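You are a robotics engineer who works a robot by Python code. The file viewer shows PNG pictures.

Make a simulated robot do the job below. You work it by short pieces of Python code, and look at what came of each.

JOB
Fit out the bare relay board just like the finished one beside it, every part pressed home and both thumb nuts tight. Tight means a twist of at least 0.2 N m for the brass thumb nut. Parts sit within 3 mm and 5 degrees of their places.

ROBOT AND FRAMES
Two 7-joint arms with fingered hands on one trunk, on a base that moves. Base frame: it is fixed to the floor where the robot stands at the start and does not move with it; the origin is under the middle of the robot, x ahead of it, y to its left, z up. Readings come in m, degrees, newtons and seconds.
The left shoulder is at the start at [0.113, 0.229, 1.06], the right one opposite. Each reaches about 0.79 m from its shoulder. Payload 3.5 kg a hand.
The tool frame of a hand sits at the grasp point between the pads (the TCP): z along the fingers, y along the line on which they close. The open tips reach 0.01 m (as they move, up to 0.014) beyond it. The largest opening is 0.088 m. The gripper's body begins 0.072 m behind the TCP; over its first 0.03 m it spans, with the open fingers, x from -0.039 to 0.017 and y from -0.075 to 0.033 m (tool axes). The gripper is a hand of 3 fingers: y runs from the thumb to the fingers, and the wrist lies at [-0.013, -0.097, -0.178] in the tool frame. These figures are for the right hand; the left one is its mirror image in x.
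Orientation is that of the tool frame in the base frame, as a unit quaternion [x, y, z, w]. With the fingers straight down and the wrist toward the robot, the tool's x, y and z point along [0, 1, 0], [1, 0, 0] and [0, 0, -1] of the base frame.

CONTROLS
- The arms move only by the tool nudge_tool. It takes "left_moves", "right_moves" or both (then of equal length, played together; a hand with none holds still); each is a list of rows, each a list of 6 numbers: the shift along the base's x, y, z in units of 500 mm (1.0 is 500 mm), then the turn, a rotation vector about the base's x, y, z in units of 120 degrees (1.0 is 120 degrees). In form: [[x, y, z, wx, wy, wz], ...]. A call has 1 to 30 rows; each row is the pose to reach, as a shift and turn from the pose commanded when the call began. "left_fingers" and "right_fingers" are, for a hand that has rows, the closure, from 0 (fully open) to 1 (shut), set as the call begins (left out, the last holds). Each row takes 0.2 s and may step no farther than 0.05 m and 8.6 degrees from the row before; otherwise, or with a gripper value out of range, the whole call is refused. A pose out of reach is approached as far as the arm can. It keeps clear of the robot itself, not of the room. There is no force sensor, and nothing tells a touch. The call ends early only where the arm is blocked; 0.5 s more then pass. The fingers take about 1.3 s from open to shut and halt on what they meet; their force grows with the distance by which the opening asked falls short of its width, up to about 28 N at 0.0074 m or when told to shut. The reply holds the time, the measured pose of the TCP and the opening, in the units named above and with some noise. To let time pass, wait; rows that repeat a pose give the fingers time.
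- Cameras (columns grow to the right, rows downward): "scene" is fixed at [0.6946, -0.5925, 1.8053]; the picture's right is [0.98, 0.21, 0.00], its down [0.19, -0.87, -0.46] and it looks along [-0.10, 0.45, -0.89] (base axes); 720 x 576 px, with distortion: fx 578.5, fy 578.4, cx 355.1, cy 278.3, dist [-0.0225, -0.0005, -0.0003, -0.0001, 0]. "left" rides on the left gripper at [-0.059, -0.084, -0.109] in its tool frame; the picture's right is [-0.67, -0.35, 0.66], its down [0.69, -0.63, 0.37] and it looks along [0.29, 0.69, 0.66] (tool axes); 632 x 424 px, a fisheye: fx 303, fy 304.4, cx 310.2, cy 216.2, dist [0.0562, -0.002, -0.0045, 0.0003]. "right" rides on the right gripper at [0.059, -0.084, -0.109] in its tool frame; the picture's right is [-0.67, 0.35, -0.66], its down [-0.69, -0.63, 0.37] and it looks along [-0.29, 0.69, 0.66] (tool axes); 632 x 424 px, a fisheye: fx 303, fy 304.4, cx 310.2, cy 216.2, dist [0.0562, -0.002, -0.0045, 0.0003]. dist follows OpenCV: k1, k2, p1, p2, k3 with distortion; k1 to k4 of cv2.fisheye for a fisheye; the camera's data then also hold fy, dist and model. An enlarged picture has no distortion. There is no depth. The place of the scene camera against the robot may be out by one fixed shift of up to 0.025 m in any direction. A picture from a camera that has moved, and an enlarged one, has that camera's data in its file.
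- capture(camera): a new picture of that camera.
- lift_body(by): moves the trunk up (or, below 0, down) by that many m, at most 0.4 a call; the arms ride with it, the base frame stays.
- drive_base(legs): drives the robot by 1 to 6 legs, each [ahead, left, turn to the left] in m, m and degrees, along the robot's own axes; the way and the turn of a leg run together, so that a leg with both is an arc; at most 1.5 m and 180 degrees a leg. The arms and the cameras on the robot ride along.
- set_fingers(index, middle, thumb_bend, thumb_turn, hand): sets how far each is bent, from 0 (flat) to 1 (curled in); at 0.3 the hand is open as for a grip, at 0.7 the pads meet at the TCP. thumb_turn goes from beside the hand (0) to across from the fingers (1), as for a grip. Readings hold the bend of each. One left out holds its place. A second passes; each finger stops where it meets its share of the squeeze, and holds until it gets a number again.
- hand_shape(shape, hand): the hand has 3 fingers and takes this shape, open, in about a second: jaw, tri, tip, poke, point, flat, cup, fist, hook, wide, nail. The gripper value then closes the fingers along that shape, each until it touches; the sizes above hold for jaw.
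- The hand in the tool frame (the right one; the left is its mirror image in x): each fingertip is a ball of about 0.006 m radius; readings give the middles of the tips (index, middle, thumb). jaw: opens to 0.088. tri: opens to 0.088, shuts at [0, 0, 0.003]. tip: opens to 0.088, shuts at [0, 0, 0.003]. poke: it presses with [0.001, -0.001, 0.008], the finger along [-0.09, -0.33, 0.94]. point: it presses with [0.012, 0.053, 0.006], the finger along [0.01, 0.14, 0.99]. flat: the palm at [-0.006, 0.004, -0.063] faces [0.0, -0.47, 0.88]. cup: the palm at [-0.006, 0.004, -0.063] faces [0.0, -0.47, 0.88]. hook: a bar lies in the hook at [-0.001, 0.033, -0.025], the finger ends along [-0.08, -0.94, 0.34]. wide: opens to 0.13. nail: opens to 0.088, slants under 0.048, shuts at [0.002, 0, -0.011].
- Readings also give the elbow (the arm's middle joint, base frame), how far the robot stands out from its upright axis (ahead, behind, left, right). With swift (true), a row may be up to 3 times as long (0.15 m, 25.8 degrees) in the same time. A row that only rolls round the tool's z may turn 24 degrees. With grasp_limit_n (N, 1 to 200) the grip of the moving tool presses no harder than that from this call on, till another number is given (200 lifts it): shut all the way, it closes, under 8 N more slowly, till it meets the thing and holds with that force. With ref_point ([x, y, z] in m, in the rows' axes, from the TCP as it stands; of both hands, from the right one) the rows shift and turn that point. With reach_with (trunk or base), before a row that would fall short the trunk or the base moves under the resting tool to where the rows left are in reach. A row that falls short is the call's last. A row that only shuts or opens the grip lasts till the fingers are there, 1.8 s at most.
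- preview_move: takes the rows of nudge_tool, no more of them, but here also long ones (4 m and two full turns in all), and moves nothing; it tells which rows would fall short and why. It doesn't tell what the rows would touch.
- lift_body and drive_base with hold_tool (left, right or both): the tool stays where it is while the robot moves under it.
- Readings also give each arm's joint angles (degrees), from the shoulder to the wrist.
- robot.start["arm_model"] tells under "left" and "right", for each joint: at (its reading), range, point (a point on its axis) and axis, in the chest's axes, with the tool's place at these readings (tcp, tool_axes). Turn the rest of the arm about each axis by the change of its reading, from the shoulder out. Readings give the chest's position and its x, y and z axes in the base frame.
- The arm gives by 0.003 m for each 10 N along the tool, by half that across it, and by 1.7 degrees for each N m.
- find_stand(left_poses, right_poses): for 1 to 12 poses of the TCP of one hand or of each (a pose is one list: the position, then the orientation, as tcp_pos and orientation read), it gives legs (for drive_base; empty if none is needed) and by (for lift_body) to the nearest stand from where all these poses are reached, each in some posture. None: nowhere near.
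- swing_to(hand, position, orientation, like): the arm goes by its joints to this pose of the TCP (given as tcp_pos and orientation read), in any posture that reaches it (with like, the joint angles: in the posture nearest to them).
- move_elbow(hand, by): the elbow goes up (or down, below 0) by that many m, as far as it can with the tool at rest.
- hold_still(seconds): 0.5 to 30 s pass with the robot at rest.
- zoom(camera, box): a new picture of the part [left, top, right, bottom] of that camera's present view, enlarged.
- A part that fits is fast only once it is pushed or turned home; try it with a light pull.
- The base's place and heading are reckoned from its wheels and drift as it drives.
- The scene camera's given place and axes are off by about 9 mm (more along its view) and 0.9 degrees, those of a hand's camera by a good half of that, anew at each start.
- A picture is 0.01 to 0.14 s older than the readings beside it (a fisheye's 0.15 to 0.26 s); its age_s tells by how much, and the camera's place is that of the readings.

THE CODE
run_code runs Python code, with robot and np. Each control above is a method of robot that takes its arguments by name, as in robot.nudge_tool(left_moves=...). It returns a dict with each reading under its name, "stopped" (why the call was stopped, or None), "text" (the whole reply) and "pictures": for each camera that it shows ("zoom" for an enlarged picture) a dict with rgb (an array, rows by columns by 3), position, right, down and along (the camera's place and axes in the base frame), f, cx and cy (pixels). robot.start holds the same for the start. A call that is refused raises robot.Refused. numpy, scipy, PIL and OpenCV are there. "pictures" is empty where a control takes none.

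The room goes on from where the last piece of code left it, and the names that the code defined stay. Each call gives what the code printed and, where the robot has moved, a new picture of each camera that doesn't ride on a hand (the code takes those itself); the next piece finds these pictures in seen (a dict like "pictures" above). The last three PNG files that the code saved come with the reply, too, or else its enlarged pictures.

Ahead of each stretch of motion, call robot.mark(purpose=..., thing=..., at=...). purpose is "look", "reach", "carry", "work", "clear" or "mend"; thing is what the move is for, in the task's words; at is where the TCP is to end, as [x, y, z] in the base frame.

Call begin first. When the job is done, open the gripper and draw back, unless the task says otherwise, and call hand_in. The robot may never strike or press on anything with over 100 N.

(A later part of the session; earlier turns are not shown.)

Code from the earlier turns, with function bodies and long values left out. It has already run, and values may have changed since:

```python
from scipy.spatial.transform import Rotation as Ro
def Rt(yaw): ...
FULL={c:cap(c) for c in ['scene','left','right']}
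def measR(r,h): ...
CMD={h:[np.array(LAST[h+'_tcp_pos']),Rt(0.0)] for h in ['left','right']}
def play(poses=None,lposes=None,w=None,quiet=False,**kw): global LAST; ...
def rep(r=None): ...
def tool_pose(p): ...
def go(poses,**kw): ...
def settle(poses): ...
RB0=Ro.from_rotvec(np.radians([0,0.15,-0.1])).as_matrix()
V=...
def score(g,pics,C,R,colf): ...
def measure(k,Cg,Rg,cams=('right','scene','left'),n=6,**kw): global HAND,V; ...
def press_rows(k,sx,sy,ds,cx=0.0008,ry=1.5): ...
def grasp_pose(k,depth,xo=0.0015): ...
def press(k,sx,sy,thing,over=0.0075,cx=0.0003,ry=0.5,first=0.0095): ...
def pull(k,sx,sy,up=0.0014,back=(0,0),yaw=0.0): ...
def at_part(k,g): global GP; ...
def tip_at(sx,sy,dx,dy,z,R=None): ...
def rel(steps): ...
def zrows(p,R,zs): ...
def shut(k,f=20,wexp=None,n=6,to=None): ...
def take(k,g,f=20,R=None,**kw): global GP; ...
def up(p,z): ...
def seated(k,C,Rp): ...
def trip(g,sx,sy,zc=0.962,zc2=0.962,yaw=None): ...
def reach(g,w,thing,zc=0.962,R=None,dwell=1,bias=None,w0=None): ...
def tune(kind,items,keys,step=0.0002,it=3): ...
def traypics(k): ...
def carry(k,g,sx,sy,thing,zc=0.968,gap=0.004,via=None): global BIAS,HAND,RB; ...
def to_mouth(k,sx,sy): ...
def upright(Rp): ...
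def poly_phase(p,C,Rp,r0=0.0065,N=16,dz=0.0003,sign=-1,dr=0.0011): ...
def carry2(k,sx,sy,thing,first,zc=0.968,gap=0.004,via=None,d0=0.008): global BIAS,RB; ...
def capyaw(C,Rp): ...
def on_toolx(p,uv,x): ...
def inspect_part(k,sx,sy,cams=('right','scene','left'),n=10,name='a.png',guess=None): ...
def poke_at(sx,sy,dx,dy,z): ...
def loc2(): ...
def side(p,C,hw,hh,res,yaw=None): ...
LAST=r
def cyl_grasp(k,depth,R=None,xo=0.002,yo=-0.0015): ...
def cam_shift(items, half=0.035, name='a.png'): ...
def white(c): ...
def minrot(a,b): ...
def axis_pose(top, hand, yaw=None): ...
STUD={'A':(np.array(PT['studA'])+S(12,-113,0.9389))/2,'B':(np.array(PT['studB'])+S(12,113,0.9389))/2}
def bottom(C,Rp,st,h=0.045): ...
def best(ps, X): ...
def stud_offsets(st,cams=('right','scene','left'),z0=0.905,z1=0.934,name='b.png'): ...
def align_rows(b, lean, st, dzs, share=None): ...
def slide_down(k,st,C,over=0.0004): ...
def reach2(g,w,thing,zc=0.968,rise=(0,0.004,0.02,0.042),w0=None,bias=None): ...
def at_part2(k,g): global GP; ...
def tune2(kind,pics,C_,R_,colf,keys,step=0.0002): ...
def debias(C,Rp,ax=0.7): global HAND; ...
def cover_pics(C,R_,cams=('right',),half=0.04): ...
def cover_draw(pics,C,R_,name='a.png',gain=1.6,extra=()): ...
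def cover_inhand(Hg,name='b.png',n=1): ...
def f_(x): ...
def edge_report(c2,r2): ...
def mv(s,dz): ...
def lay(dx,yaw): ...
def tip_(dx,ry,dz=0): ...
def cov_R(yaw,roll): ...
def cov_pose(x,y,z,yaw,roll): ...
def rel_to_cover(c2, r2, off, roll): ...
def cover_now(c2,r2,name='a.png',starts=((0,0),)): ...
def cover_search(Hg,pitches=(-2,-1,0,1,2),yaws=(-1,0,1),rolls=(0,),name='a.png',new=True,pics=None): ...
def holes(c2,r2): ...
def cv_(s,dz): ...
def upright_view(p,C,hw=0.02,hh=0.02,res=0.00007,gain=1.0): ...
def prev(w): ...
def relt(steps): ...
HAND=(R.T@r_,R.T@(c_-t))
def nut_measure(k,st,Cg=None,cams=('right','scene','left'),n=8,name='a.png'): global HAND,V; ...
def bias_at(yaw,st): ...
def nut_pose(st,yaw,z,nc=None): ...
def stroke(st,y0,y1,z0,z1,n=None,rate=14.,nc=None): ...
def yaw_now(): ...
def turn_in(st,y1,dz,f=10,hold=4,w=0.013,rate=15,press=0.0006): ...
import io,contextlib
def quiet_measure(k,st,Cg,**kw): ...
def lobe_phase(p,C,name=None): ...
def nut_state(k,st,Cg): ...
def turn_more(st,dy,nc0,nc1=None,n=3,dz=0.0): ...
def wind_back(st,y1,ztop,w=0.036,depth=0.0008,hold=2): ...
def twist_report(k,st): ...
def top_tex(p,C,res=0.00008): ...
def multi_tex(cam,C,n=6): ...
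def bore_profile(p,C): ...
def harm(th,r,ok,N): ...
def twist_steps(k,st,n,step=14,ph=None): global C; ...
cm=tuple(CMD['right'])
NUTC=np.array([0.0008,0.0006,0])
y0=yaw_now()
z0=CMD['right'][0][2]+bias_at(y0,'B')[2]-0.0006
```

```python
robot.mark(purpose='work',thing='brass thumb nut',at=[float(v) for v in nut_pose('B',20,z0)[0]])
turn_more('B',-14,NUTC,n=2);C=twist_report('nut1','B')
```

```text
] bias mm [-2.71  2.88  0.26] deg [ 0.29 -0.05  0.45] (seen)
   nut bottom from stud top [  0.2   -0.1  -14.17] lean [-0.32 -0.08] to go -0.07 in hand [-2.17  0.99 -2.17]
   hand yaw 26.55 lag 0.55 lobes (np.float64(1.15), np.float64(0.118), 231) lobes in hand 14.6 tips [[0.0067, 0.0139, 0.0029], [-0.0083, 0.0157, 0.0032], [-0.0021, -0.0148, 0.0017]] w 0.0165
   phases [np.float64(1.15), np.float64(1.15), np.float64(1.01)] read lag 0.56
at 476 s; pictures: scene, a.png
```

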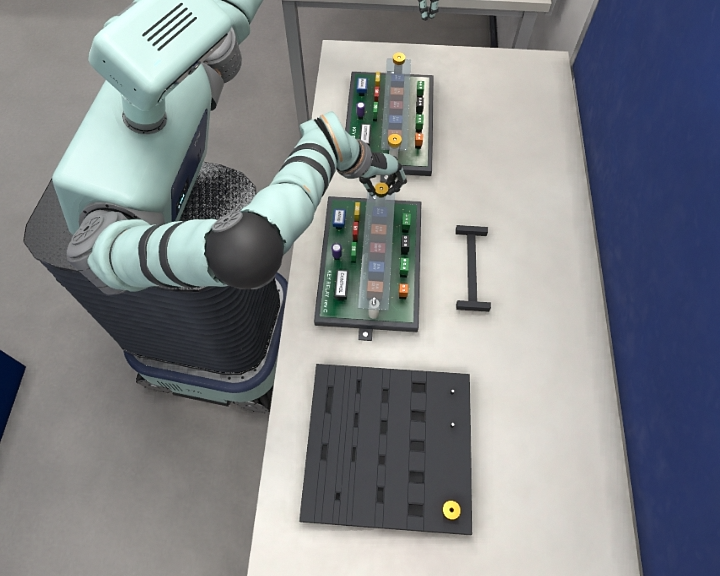

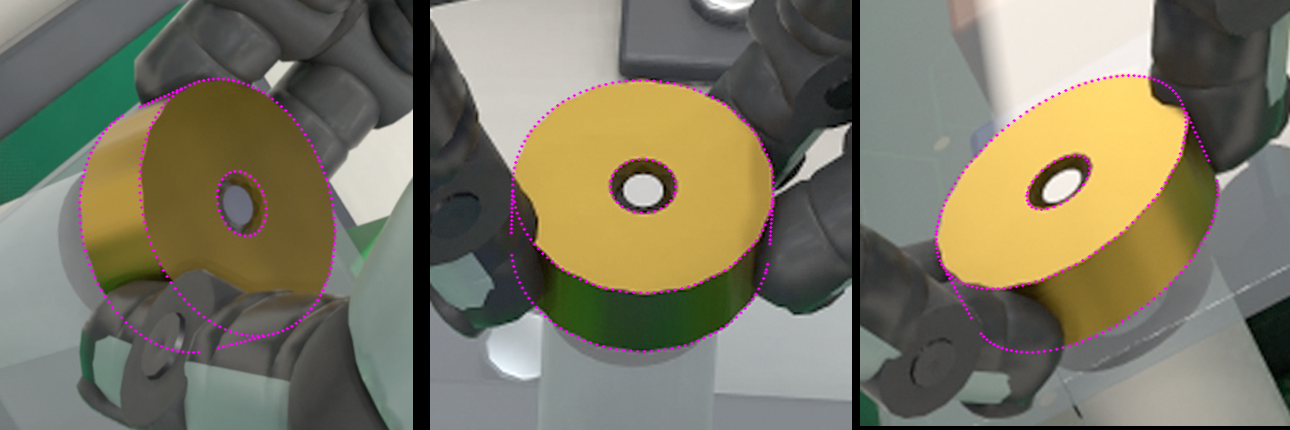

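```python
turn_more('B',-8,NUTC,n=1);C=twist_report('nut1','B')
```

```text
] bias mm [-2.27  2.41  0.16] deg [-0.02 -0.2   0.42] (seen)
   nut bottom from stud top [  0.09  -0.13 -14.21] lean [-0.09 -0.09] to go -0.11 in hand [-1.6   1.11 -2.22]
   hand yaw 18.52 lag 0.52 lobes (np.float64(19.69), np.float64(0.117), 245) lobes in hand 1.17 tips [[0.007, 0.0137, 0.0034], [-0.0083, 0.0157, 0.0032], [-0.0022, -0.0137, 0.0023]] w 0.0168
   phases [np.float64(19.69), np.float64(19.28), np.float64(19.61)] read lag 0.38
at 477 s; pictures: scene, a.png
```

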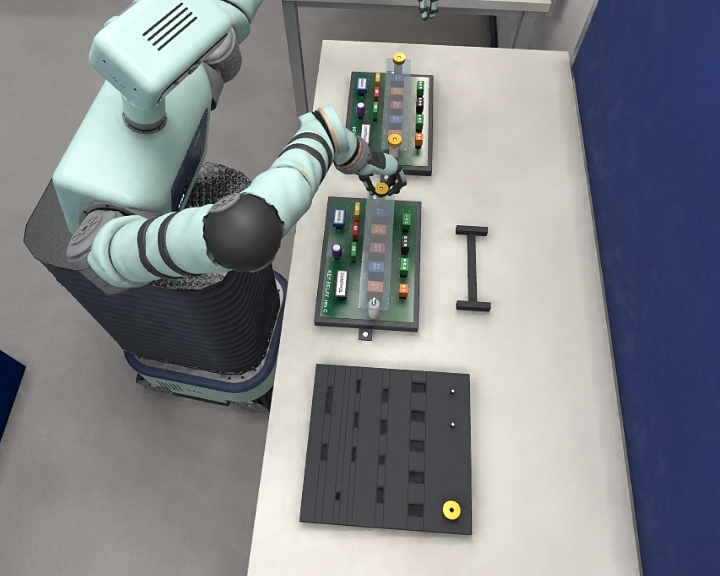

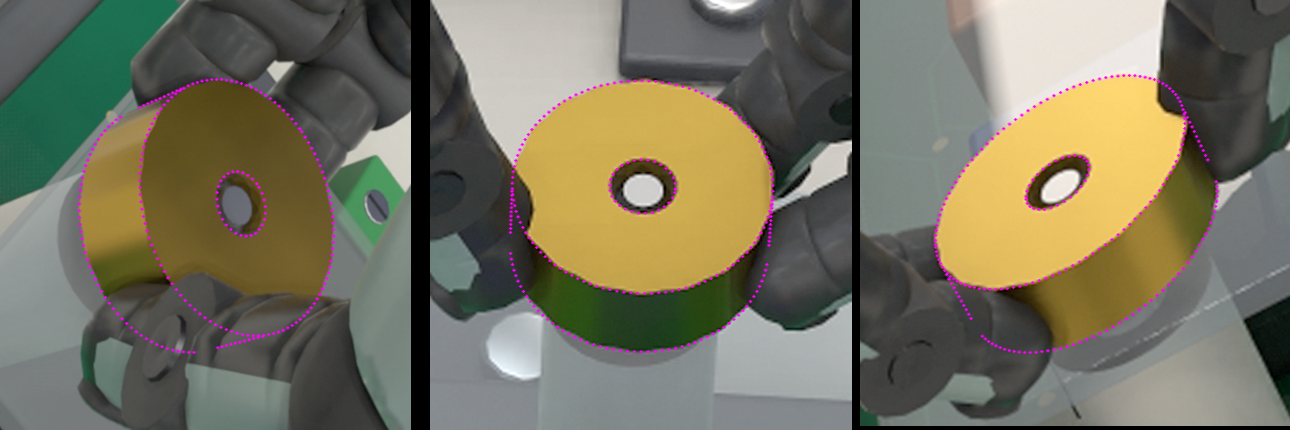

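```python
turn_more('B',-12,NUTC,n=2);C=twist_report('nut1','B')
```

```text
] bias mm [-1.68  0.01 -0.07] deg [ 0.02 -0.06  0.26] (seen)
   nut bottom from stud top [  0.13  -0.08 -14.28] lean [-0.13 -0.1 ] to go -0.18 in hand [ 1.01  1.33 -2.39]
   hand yaw 6.36 lag 0.36 lobes (np.float64(12.25), np.float64(0.118), 239) lobes in hand 5.89 tips [[0.0129, 0.0115, 0.0025], [-0.0098, 0.0136, 0.0013], [0.0011, -0.0143, 0.0021]] w 0.0161
   phases [np.float64(12.25), np.float64(12.09), np.float64(12.21)] read lag 0.39
at 478 s; pictures: scene, a.png
```

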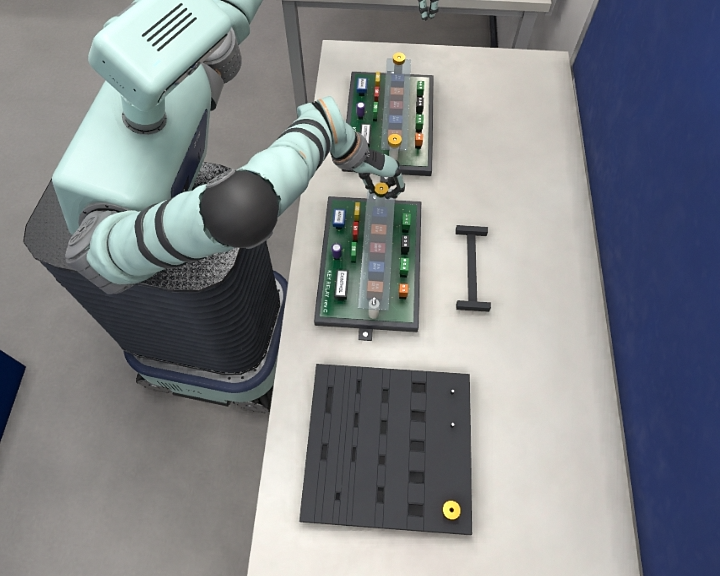

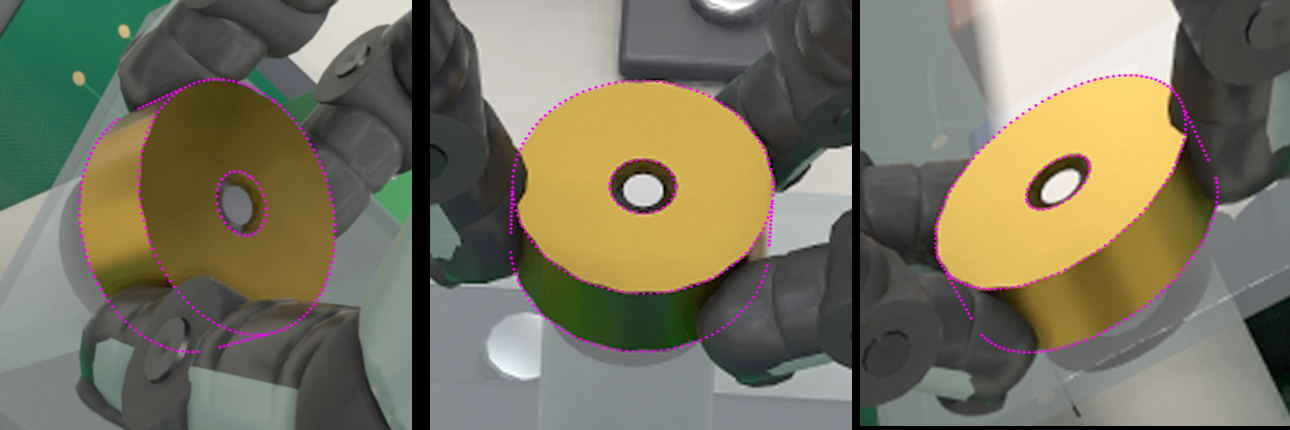

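```python
turn_more('B',-10,NUTC,n=2);C=twist_report('nut1','B')
```

```text
386] bias mm [3.89 2.89 0.21] deg [ 0.19 -0.2  -0.06] (seen)
   nut bottom from stud top [  0.18  -0.23 -14.3 ] lean [-0.57  0.05] to go -0.2 in hand [-2.27 -4.05 -2.14]
   hand yaw -3.96 lag 0.04 lobes (np.float64(12.35), np.float64(0.117), 156) lobes in hand 16.31 tips [[0.005, 0.0115, 0.0029], [-0.0096, 0.0114, 0.0025], [0.0115, 0.0088, -0.0072]] w 0.0113
   phases [np.float64(12.35), np.float64(13.0), np.float64(12.76)] read lag -0.07
at 479 s; pictures: scene, a.png
```

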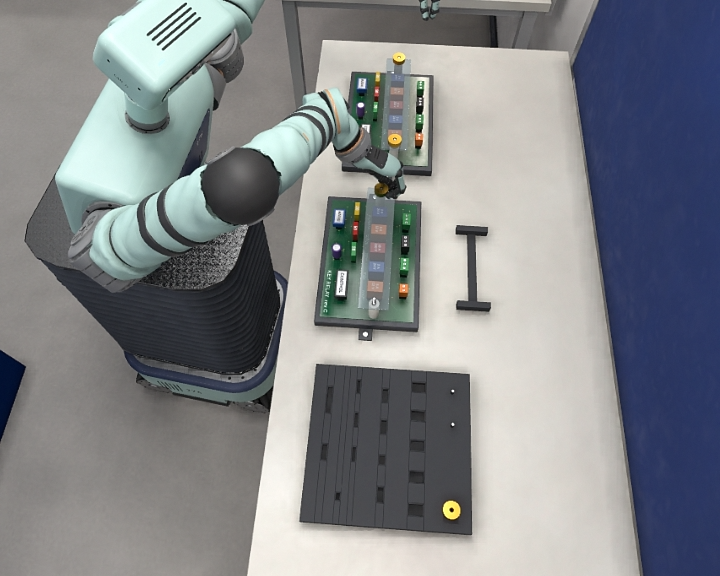

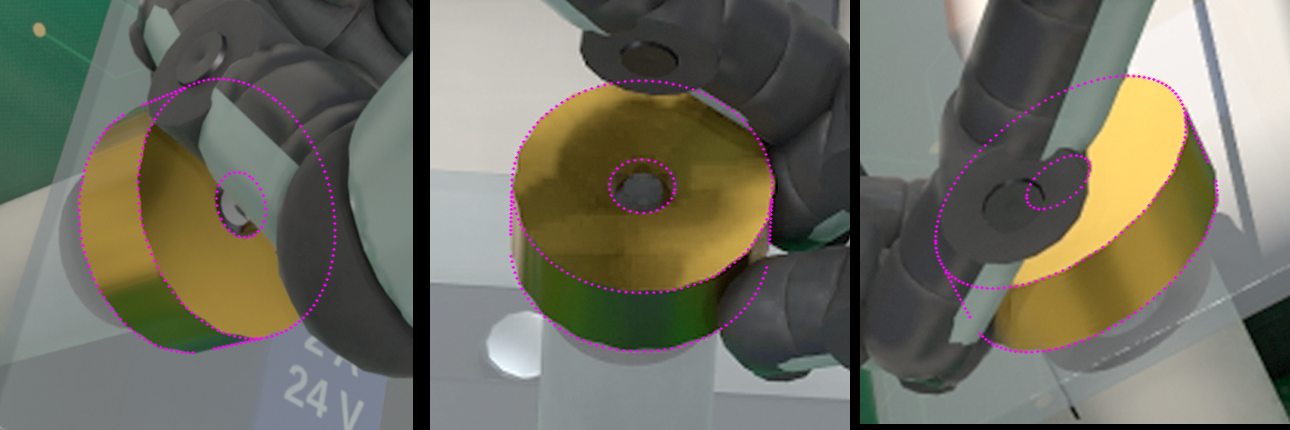

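```python
y0=yaw_now();z0=CMD['right'][0][2]+bias_at(y0,'B')[2];print(y0,z0)
NUTC=np.array([0.0015,0.0008,0])
ZG=0.9409-0.0024
robot.mark(purpose='mend',thing='brass thumb nut',at=[float(v) for v in nut_pose('B',40,ZG)[0]])
ps=[nut_pose('B',y0,z0+0.004),nut_pose('B',y0,z0+0.008),nut_pose('B',y0,z0+0.009),nut_pose('B',y0,z0+0.009),nut_pose('B',y0,z0+0.009)]
for s in np.arange(1,7)/6: ps.append(nut_pose('B',y0+(40-y0)*s,z0+0.009+(ZG-z0-0.009)*s**2))
go(settle(ps),w=0.036)
C=twist_report('nut1','B');print(LAST['right_bend'])
```

```text
-3.999999999999999 0.9380999999999999
t 482.4 tcp [0.6234, 0.0515, 0.9398] meas-cmd mm [-0.1  0.9  1. ] deg [ 0.06 -0.    0.1 ] w 0.0371 tips [[0.0043, 0.0232, 0.0036], [-0.0091, 0.024, 0.0031], [-0.0003, -0.0259, 0.0025]]
   ] bias mm [-1.52  0.62  0.28] deg [-0.18  0.01  0.11] (seen)
   nut bottom from stud top [  0.11  -0.06 -14.08] lean [-0.27  0.01] to go 0.02 in hand [ 1.19  0.99 -1.85]
   hand yaw 40.21 lag 0.21 lobes (np.float64(14.04), np.float64(0.121), 319) lobes in hand 13.83 tips [[0.0043, 0.0232, 0.0036], [-0.0091, 0.024, 0.0031], [-0.0003, -0.0259, 0.0025]] w 0.0371
   phases [np.float64(14.04), np.float64(13.93), np.float64(13.87)] read lag 0.1
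[0.53, 0.54, 0.52, 1.0]
at 482 s; pictures: scene, a.png
```

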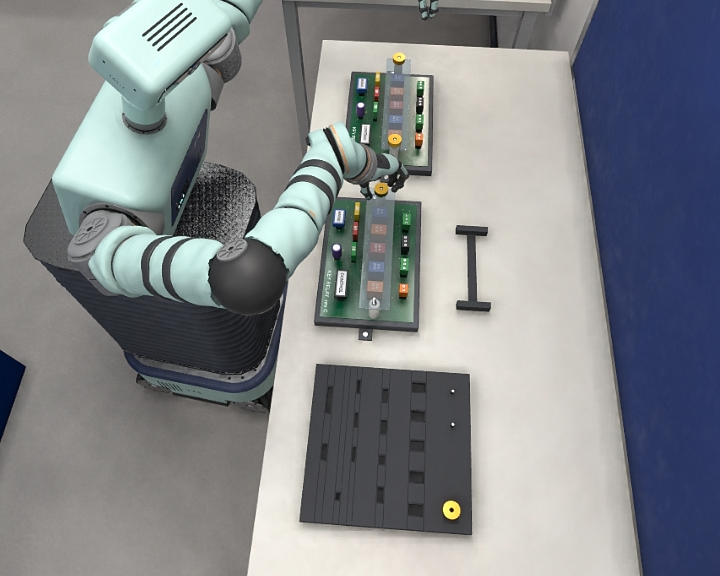

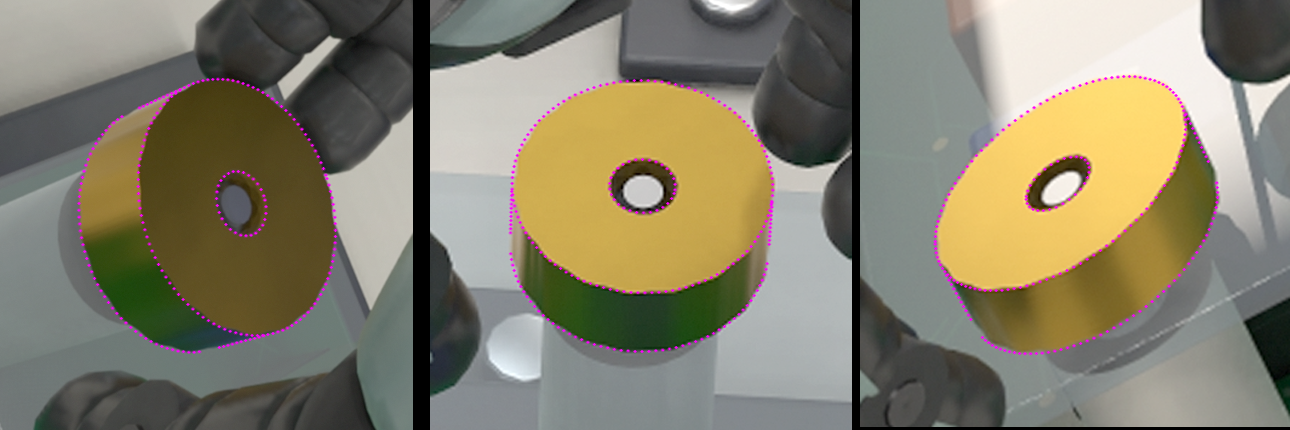

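```python
def brisk(st,k,dy=32,n=2,hold=5,f=28,w=0.010,nc1=None):
    y0=yaw_now();z0=CMD['right'][0][2]+bias_at(y0,st)[2];cm=tuple(CMD['right']);nc1=NUTC if nc1 is None else np.array(nc1)
    ps=[nut_pose(st,y0-dy*s,z0,NUTC*(1-s)+nc1*s) for s in np.arange(1,n+1)/n]
    robot.mark(purpose='work',thing='brass thumb nut',at=[float(v) for v in ps[-1][0]])
    r1=go([cm]*hold+ps+[ps[-1]],w=w,grasp_limit_n=f);e1=np.degrees(Ro.from_matrix(measR(r1,'right')@CMD['right'][1].T).as_rotvec())
    p=robot.capture(camera='right')
    robot.mark(purpose='clear',thing='brass thumb nut',at=[float(v) for v in ps[-1][0]])
    r2=play([ps[-1]]*4,w=0.036)
    return r1,p,r2
r1,p_,r2=brisk('B','nut1')
print(r1['right_bend'],p_['right_fingertips'],p_['time_s'],r1['time_s'],np.round(np.degrees(Ro.from_matrix(measR(p_,'right')@CMD['right'][1].T).as_rotvec()),2),np.round((np.array(p_['right_tcp_pos'])-CMD['right'][0])*1e3,1))
C=twist_report('nut1','B')
```

```text
t 485.1 tcp [0.6234, 0.0495, 0.9383] meas-cmd mm [ 1.  -1.3 -0.5] deg [ 0.03 -0.33  0.09] w 0.0145 tips [[0.0058, 0.0154, 0.0045], [-0.0098, 0.0115, 0.0021], [-0.0051, -0.0153, 0.0012]]
t 486.9 tcp [0.6218, 0.0506, 0.9388] meas-cmd mm [-0.6 -0.2  0. ] deg [-0.06 -0.1   0.01] w 0.0372 tips [[0.0044, 0.0242, 0.0037], [-0.0086, 0.0232, 0.0029], [-0.0013, -0.0251, 0.0016]]
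Traceback (most recent call last):
  File "code242", line 12, in <module>
    print(r1['right_bend'],p_['right_fingertips'],p_['time_s'],r1['time_s'],np.round(np.degrees(Ro.from_matrix(measR(p_,'right')@CMD['right'][1].T).as_rotvec()),2),np.round((np.array(p_['right_tcp_pos'])-CMD['right'][0])*1e3,1))
                           ~~^^^^^^^^^^^^^^^^^^^^
KeyError: 'right_fingertips'
at 487 s; pictures: scene
```

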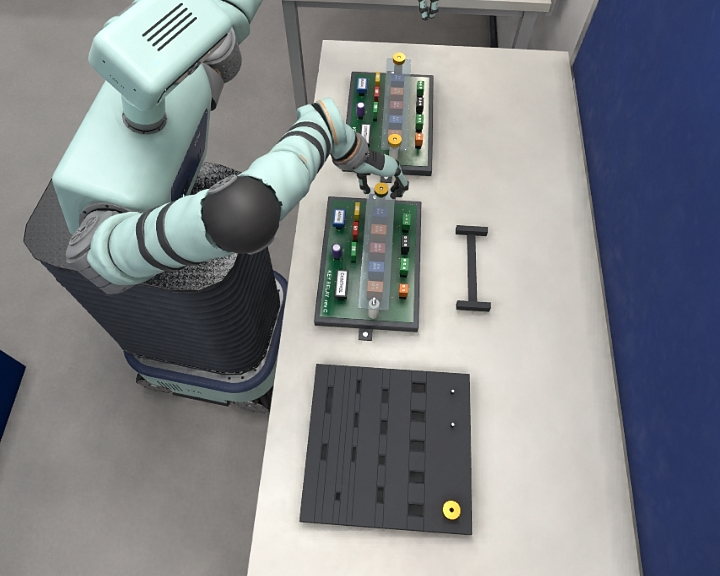

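```python
C=twist_report('nut1','B')
print(p_.keys())
```

```text
] bias mm [-1.47  0.11  0.28] deg [-0.09 -0.15  0.05] (seen)
   nut bottom from stud top [  0.12  -0.13 -14.11] lean [-0.2   0.04] to go -0.01 in hand [ 1.62  1.28 -1.81]
   hand yaw 8.15 lag 0.15 lobes (np.float64(13.33), np.float64(0.121), 351) lobes in hand 5.18 tips [[0.0044, 0.0242, 0.0037], [-0.0086, 0.0232, 0.0029], [-0.0013, -0.0251, 0.0016]] w 0.0372
   phases [np.float64(13.33), np.float64(13.22), np.float64(13.25)] read lag 0.01
dict_keys(['stopped', 'text', 'taken', 'pictures'])
at 487 s; pictures: a.png
```

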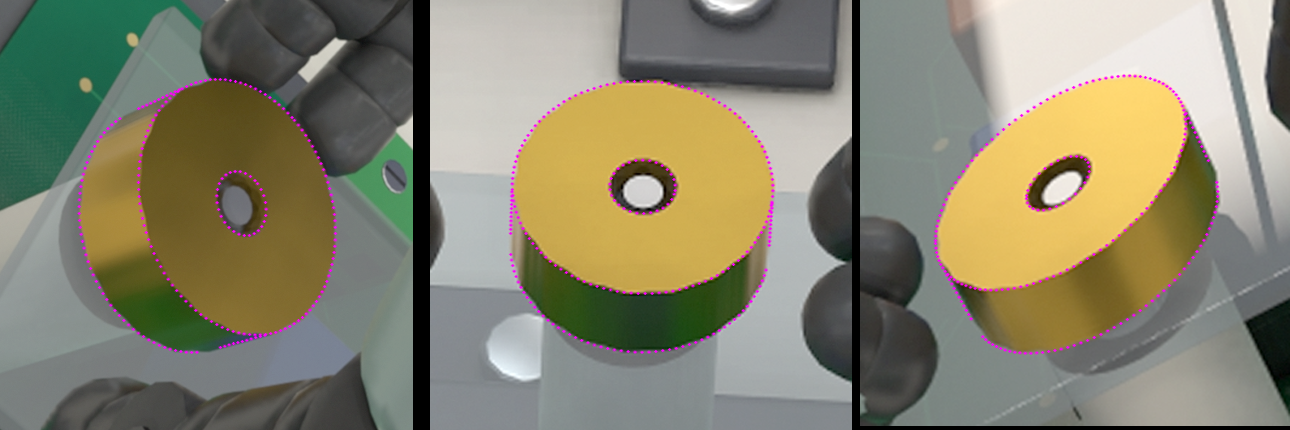

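```python
print(r1['right_bend'],r2['right_bend'])
LOG=[]
def tlog(k,st,nc):
    global C
    buf=io.StringIO()
    with contextlib.redirect_stdout(buf): C,Rp,b_,ln=nut_measure(k,st,Cg=up(STUD[st],0.9409),n=4)
    R,t=tool_pose(FULL['right']);y=np.degrees(np.arctan2(R[1,1],R[0,1]));ph=[lobe_phase(v,C) for v in V]
    ang=np.angle(sum(p[2]*np.exp(1j*np.radians(p[0]*18)) for p in ph));ph=np.degrees(ang)/18%20
    h=HAND[1]*1e3;d=(np.array(nc)*1e3-h)[:2];T=np.array(LAST['right_fingertips'])*1e3;q=T[:,:2]-h[:2]
    a=np.degrees(np.arctan2(q[:,0]*[1,1,-1],q[:,1]*[1,1,-1]))
    rl=np.degrees(Ro.from_matrix(measR(LAST,'right')@CMD['right'][1].T).as_rotvec())[2]
    print(f"t {LAST['time_s']:.1f} yaw {yaw_now():.0f} lag {y-yaw_now():.2f}/{rl:.2f} phase {ph:.2f} nut in hand {np.round(h,1)} F {np.round(d/0.15)} ang {np.round(a)} rad {np.round(np.hypot(*q.T),1)} tips {np.round(T,1).tolist()} bend {LAST['right_bend']} top {(C[2]-0.9409)*1e3:.2f}")
    LOG.append((k,LAST['time_s'],yaw_now(),y-yaw_now(),ph,h));return ph
def nmove(st,yaw,nc,n=1,hold=0,z=None,**kw):
    # rows from the present command to the pose with the nut at nc in the hand
    p1=nut_pose(st,yaw,ZG if z is None else z,np.array(nc));p0=CMD['right'];y0=yaw_now()
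    ps=[(p0[0]+(p1[0]-p0[0])*s,RB0.T@Rt(y0+(yaw-y0)*s)) for s in np.arange(1,n+1)/n]
    return go(ps+[ps[-1]]*hold,quiet=True,**kw)
nc=[-0.0012,0.0006,0]
robot.mark(purpose='work',thing='brass thumb nut',at=[float(v) for v in nut_pose('B',8,ZG,np.array(nc))[0]])
nmove('B',8,nc,n=1,hold=5,w=0.010,grasp_limit_n=18);tlog('nut1','B',nc)
```

```text
[0.61, 0.67, 0.6, 1.0] [0.53, 0.54, 0.53, 1.0]
t 488.6 yaw 8 lag 0.13/0.09 phase 13.18 nut in hand [-1.6  0.8 -2.4] F [ 3. -1.] ang [ 28. -26. -11.] rad [16.3 16.5 15.8] tips [[6.0, 15.2, 3.2], [-8.8, 15.7, 3.1], [1.3, -14.7, 1.6]] bend [0.62, 0.61, 0.61, 1.0] top -0.18
at 489 s; pictures: scene, a.png
```

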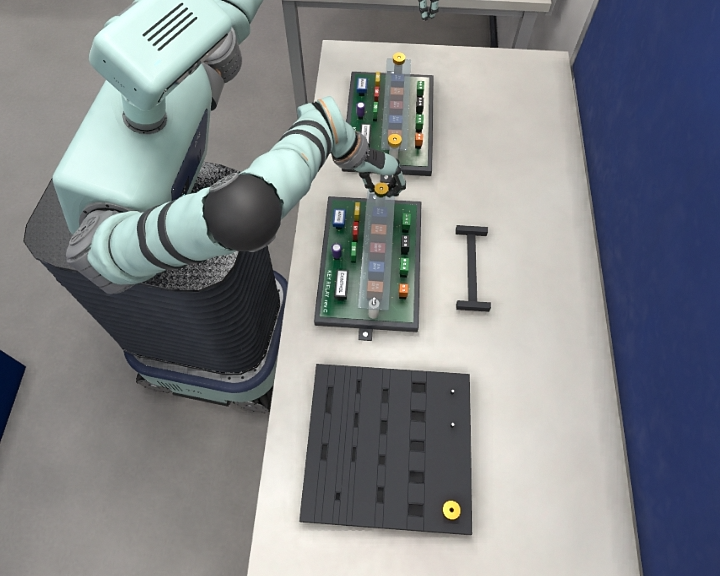

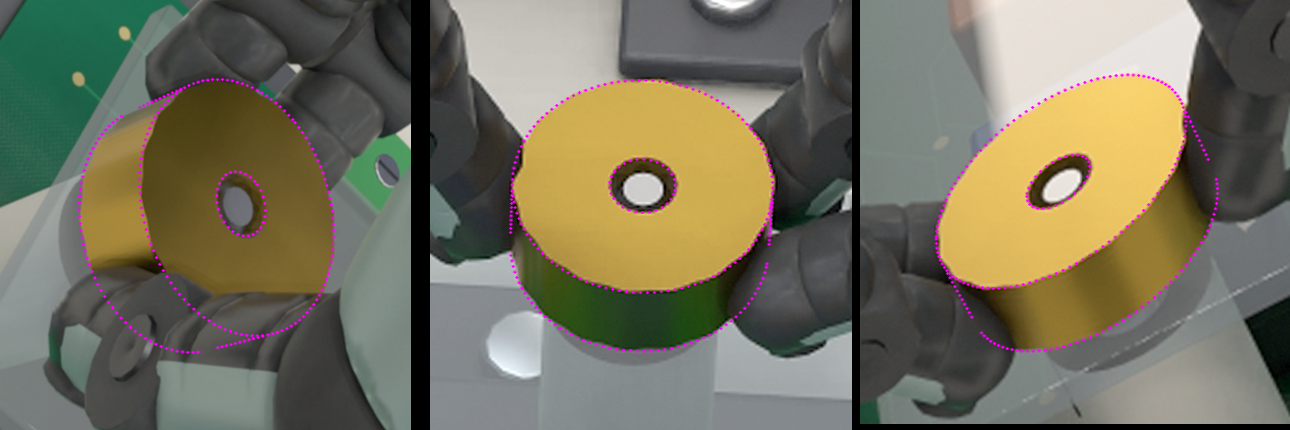

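```python
nc=[0.0002,0.0006,0]
nmove('B',-2,nc,n=2);tlog('nut1','B',nc)
```

```text
t 489.4 yaw -2 lag 0.48/0.12 phase 13.31 nut in hand [-1.8 -3.   0.7] F [13. 24.] ang [ 22. -21.  -7.] rad [20.3 20.9 12.1] tips [[5.9, 15.8, 2.7], [-9.4, 16.5, 2.3], [-0.3, -15.0, 2.3]] bend [0.61, 0.61, 0.61, 1.0] top -0.13
at 489 s; pictures: scene, a.png
```

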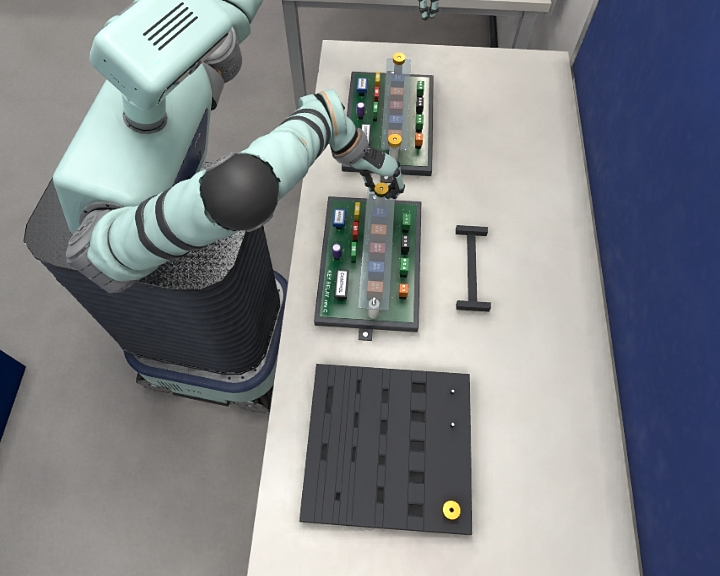

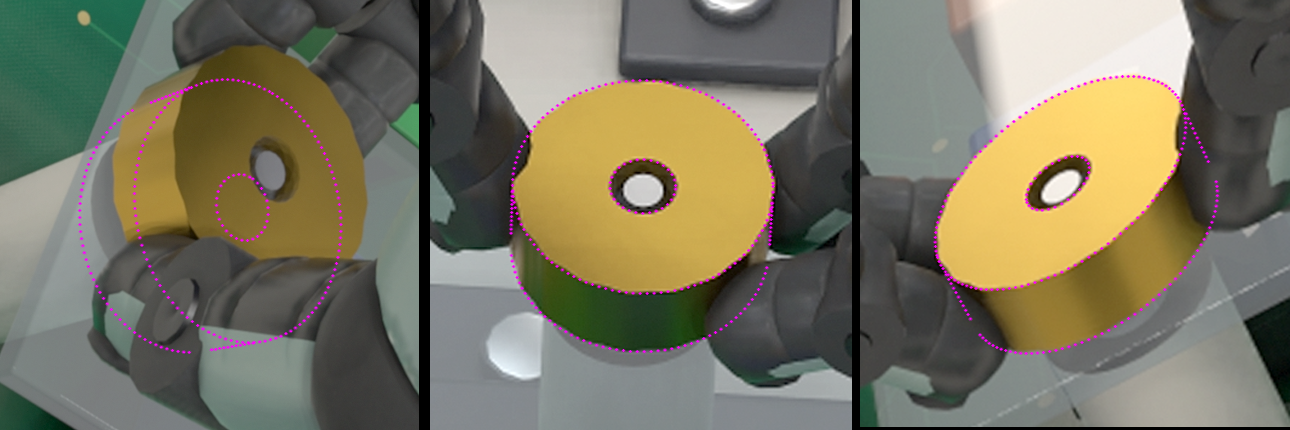

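```python
rep(LAST)
tlog('nut1','B',nc)
```

```text
t 489.4 tcp [0.6223, 0.0539, 0.9384] meas-cmd mm [-0.1  1.6 -0.4] deg [-0.09 -0.09  0.12] w 0.0188 tips [[0.0059, 0.0158, 0.0027], [-0.0094, 0.0165, 0.0023], [-0.0003, -0.015, 0.0023]]
t 489.4 yaw -2 lag 2.52/0.12 phase 13.18 nut in hand [-1.6  1.  -2.3] F [12. -3.] ang [ 27. -27.  -5.] rad [16.6 17.3 16.1] tips [[5.9, 15.8, 2.7], [-9.4, 16.5, 2.3], [-0.3, -15.0, 2.3]] bend [0.61, 0.61, 0.61, 1.0] top -0.13
at 489 s; pictures: a.png
```

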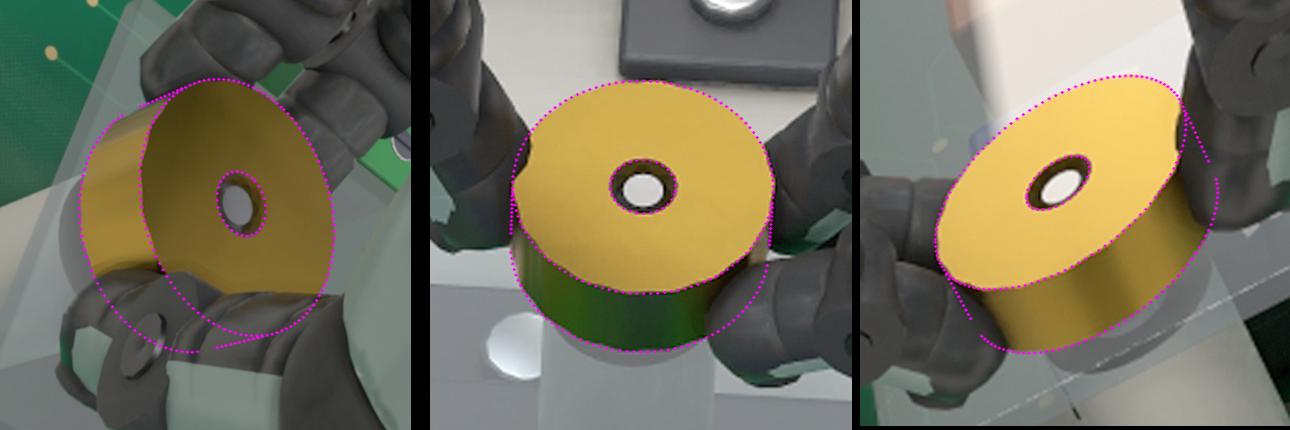

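```python
def err():
    e=(np.array(LAST['right_tcp_pos'])-CMD['right'][0])*1e3;a=np.degrees(Ro.from_matrix(measR(LAST,'right')@CMD['right'][1].T).as_rotvec())
    print(f"t {LAST['time_s']:.2f} err {np.round(e,1)} deg {np.round(a,2)} tips {np.round(np.array(LAST['right_fingertips'])*1e3,1).tolist()}")
err()
robot.mark(purpose='work',thing='brass thumb nut',at=[float(v) for v in nut_pose('B',-2,ZG+0.0025,np.array(nc))[0]])
nmove('B',-2,nc,n=1,z=ZG+0.0025);err()
for i in range(2):
    LAST=robot.hold_still(seconds=0.6);err()
tlog('nut1','B',nc)
```

```text
t 489.40 err [-0.1  1.6 -0.4] deg [-0.09 -0.09  0.12] tips [[5.9, 15.8, 2.7], [-9.4, 16.5, 2.3], [-0.3, -15.0, 2.3]]
t 489.70 err [-1.   1.2 -1.6] deg [-0.09 -0.09  0.12] tips [[5.9, 15.8, 2.7], [-9.4, 16.5, 2.3], [-0.3, -15.0, 2.3]]
t 490.30 err [-1.1  1.2 -1.6] deg [-0.09 -0.09  0.12] tips [[5.9, 15.8, 2.7], [-9.4, 16.5, 2.3], [-0.3, -15.0, 2.3]]
t 490.90 err [-1.1  1.2 -1.6] deg [-0.09 -0.09  0.12] tips [[5.9, 15.8, 2.7], [-9.4, 16.5, 2.3], [-0.3, -15.0, 2.3]]
t 490.9 yaw -2 lag 0.18/0.12 phase 13.21 nut in hand [-1.   1.3 -1.8] F [ 8. -5.] ang [ 25. -29.  -2.] rad [16.1 17.4 16.3] tips [[5.9, 15.8, 2.7], [-9.4, 16.5, 2.3], [-0.3, -15.0, 2.3]] bend [0.61, 0.61, 0.61, 1.0] top -0.10
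at 491 s; pictures: scene, a.png
```

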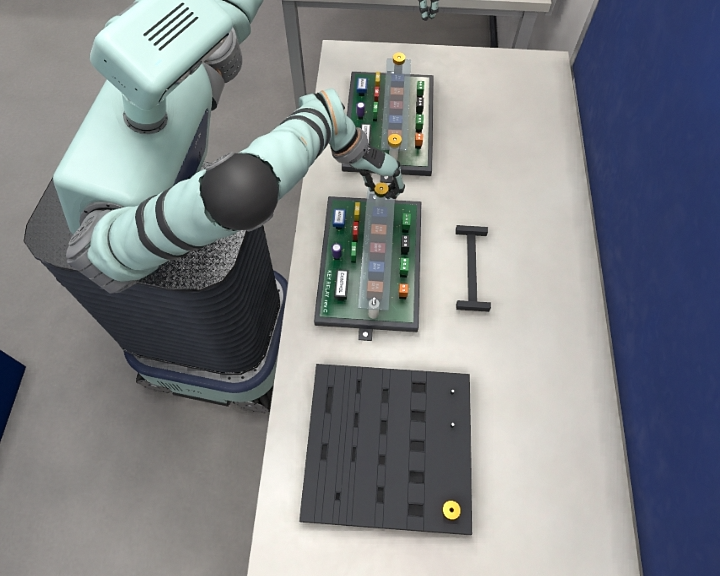

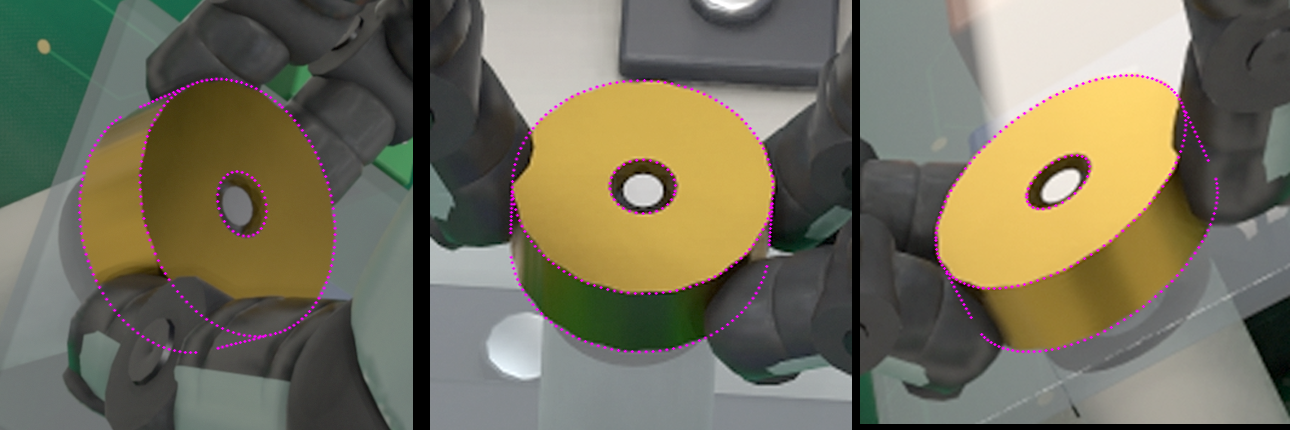

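```python
robot.mark(purpose='work',thing='brass thumb nut',at=[float(v) for v in nut_pose('B',-2,ZG-0.004,np.array(nc))[0]])
nmove('B',-2,nc,n=2,hold=3,z=ZG-0.004);err()
tlog('nut1','B',nc)
```

```text
t 492.00 err [-0.2  2.8  2.2] deg [ 0.07 -0.26  0.12] tips [[6.1, 15.0, 2.8], [-9.4, 16.5, 2.3], [-0.3, -15.0, 2.3]]
t 492.0 yaw -2 lag 0.15/0.12 phase 13.19 nut in hand [-1.2  0.8 -3.4] F [10. -1.] ang [ 27. -27.  -3.] rad [16.  17.7 15.8] tips [[6.1, 15.0, 2.8], [-9.4, 16.5, 2.3], [-0.3, -15.0, 2.3]] bend [0.62, 0.62, 0.6, 1.0] top -0.21
at 492 s; pictures: scene, a.png
```

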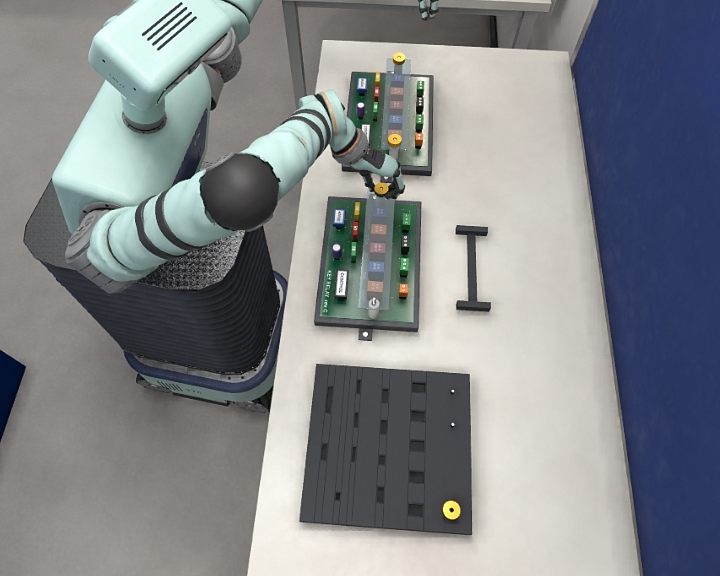

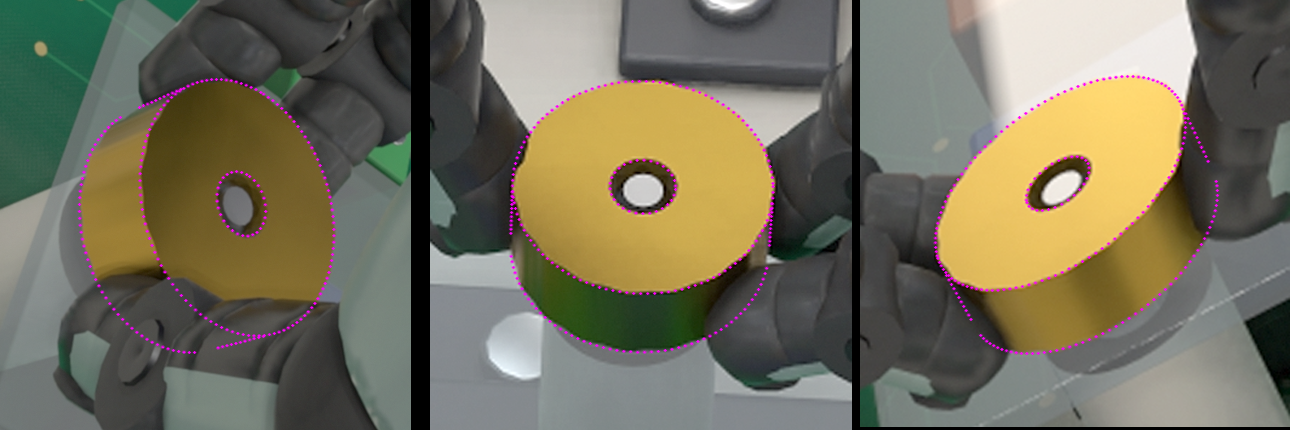

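```python
nmove('B',-2,nc,n=2,hold=3,z=ZG-0.008);err()
tlog('nut1','B',nc)
```

```text
t 493.10 err [-0.2  3.   6. ] deg [ 0.07 -0.42  0.12] tips [[5.4, 15.9, 1.9], [-8.7, 16.6, 3.1], [-0.3, -15.0, 2.3]]
t 493.1 yaw -2 lag 0.14/0.12 phase 13.20 nut in hand [-1.4  0.8 -3.7] F [11. -2.] ang [ 24. -25.  -4.] rad [16.5 17.4 15.9] tips [[5.4, 15.9, 1.9], [-8.7, 16.6, 3.1], [-0.3, -15.0, 2.3]] bend [0.62, 0.62, 0.6, 1.0] top -0.12
at 493 s; pictures: scene, a.png
```

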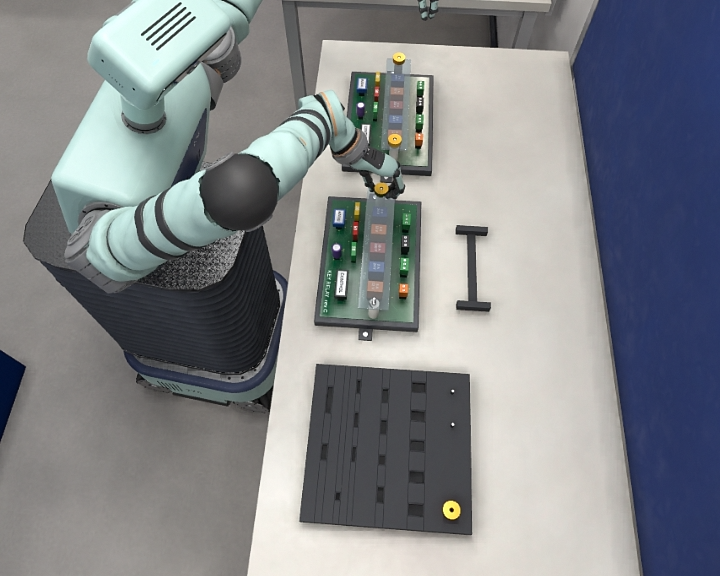

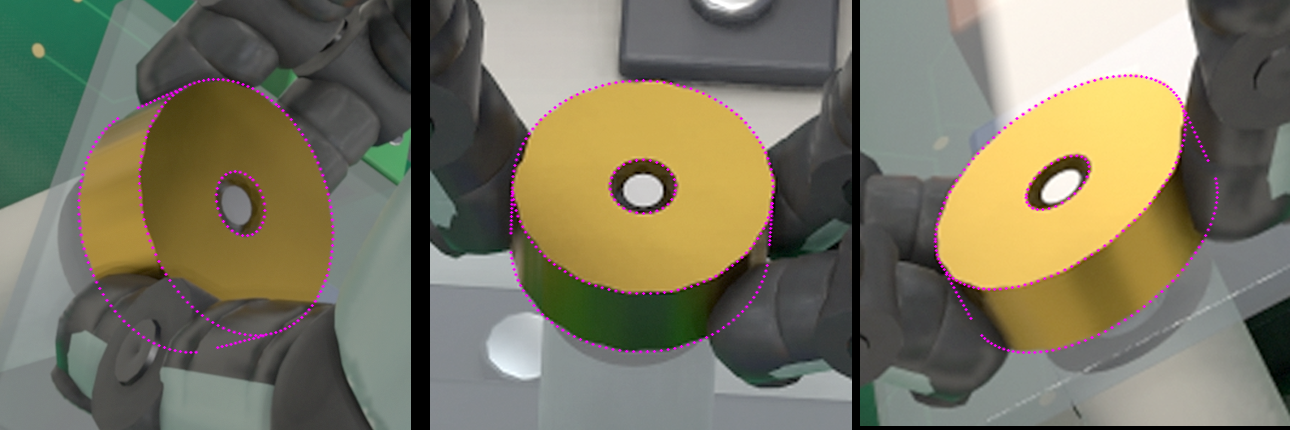

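```python
ZG=0.9409-0.0034
nc=[-0.001,0.0007,0]
robot.mark(purpose='work',thing='brass thumb nut',at=[float(v) for v in nut_pose('B',-18,ZG,np.array(nc))[0]])
nmove('B',-10,nc,n=2,hold=3);err()
tlog('nut1','B',nc)
```

```text
t 494.20 err [-0.6  1.   0.3] deg [ 0.21 -0.27  0.25] tips [[5.4, 15.9, 1.9], [-8.7, 16.6, 3.1], [-0.7, -14.8, 1.8]]
t 494.2 yaw -10 lag 0.35/0.25 phase 12.83 nut in hand [-2.2  0.6 -3. ] F [8. 0.] ang [ 27. -22.  -6.] rad [17.1 17.2 15.5] tips [[5.4, 15.9, 1.9], [-8.7, 16.6, 3.1], [-0.7, -14.8, 1.8]] bend [0.62, 0.61, 0.61, 1.0] top -0.19
at 494 s; pictures: scene, a.png
```

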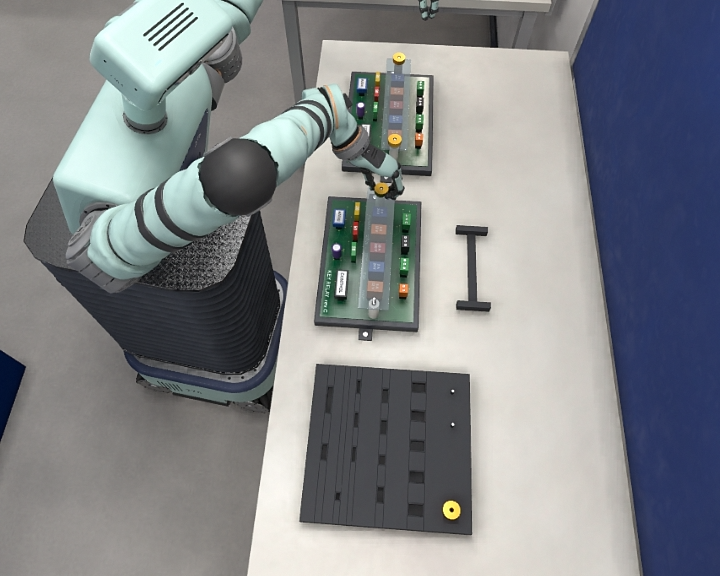

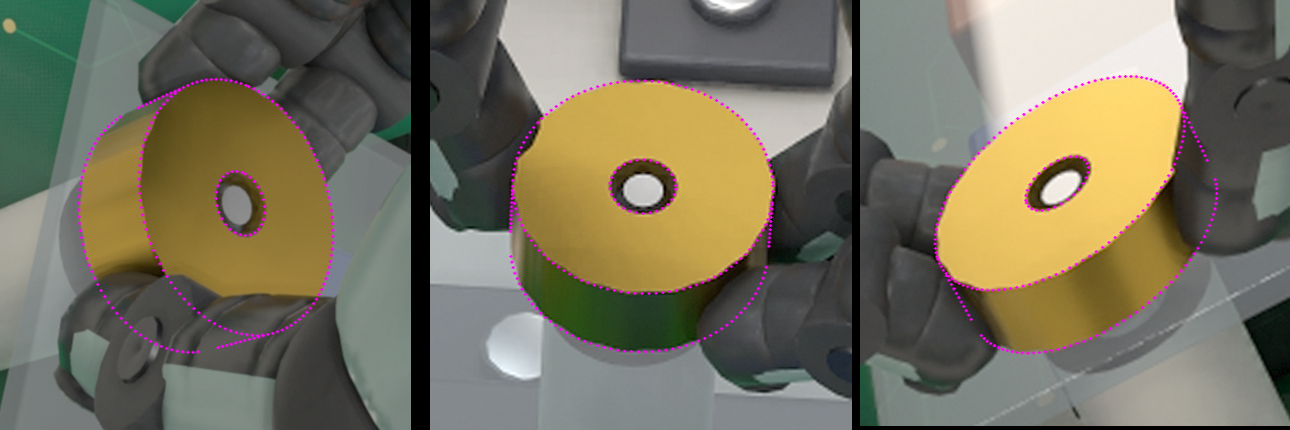

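```python
nc=[0.0,0.0007,0]
nmove('B',-20,nc,n=2,hold=3);err()
tlog('nut1','B',nc)
```

```text
t 495.30 err [-0.2  1.8  0.4] deg [0.22 0.03 0.78] tips [[5.8, 14.5, 3.4], [-8.7, 16.6, 3.1], [-0.7, -14.8, 1.8]]
t 495.3 yaw -20 lag 0.75/0.78 phase 12.45 nut in hand [-2.   1.  -2.8] F [13. -2.] ang [ 30. -23.  -5.] rad [15.6 17.  15.8] tips [[5.8, 14.5, 3.4], [-8.7, 16.6, 3.1], [-0.7, -14.8, 1.8]] bend [0.62, 0.61, 0.61, 1.0] top -0.20
at 495 s; pictures: scene, a.png
```

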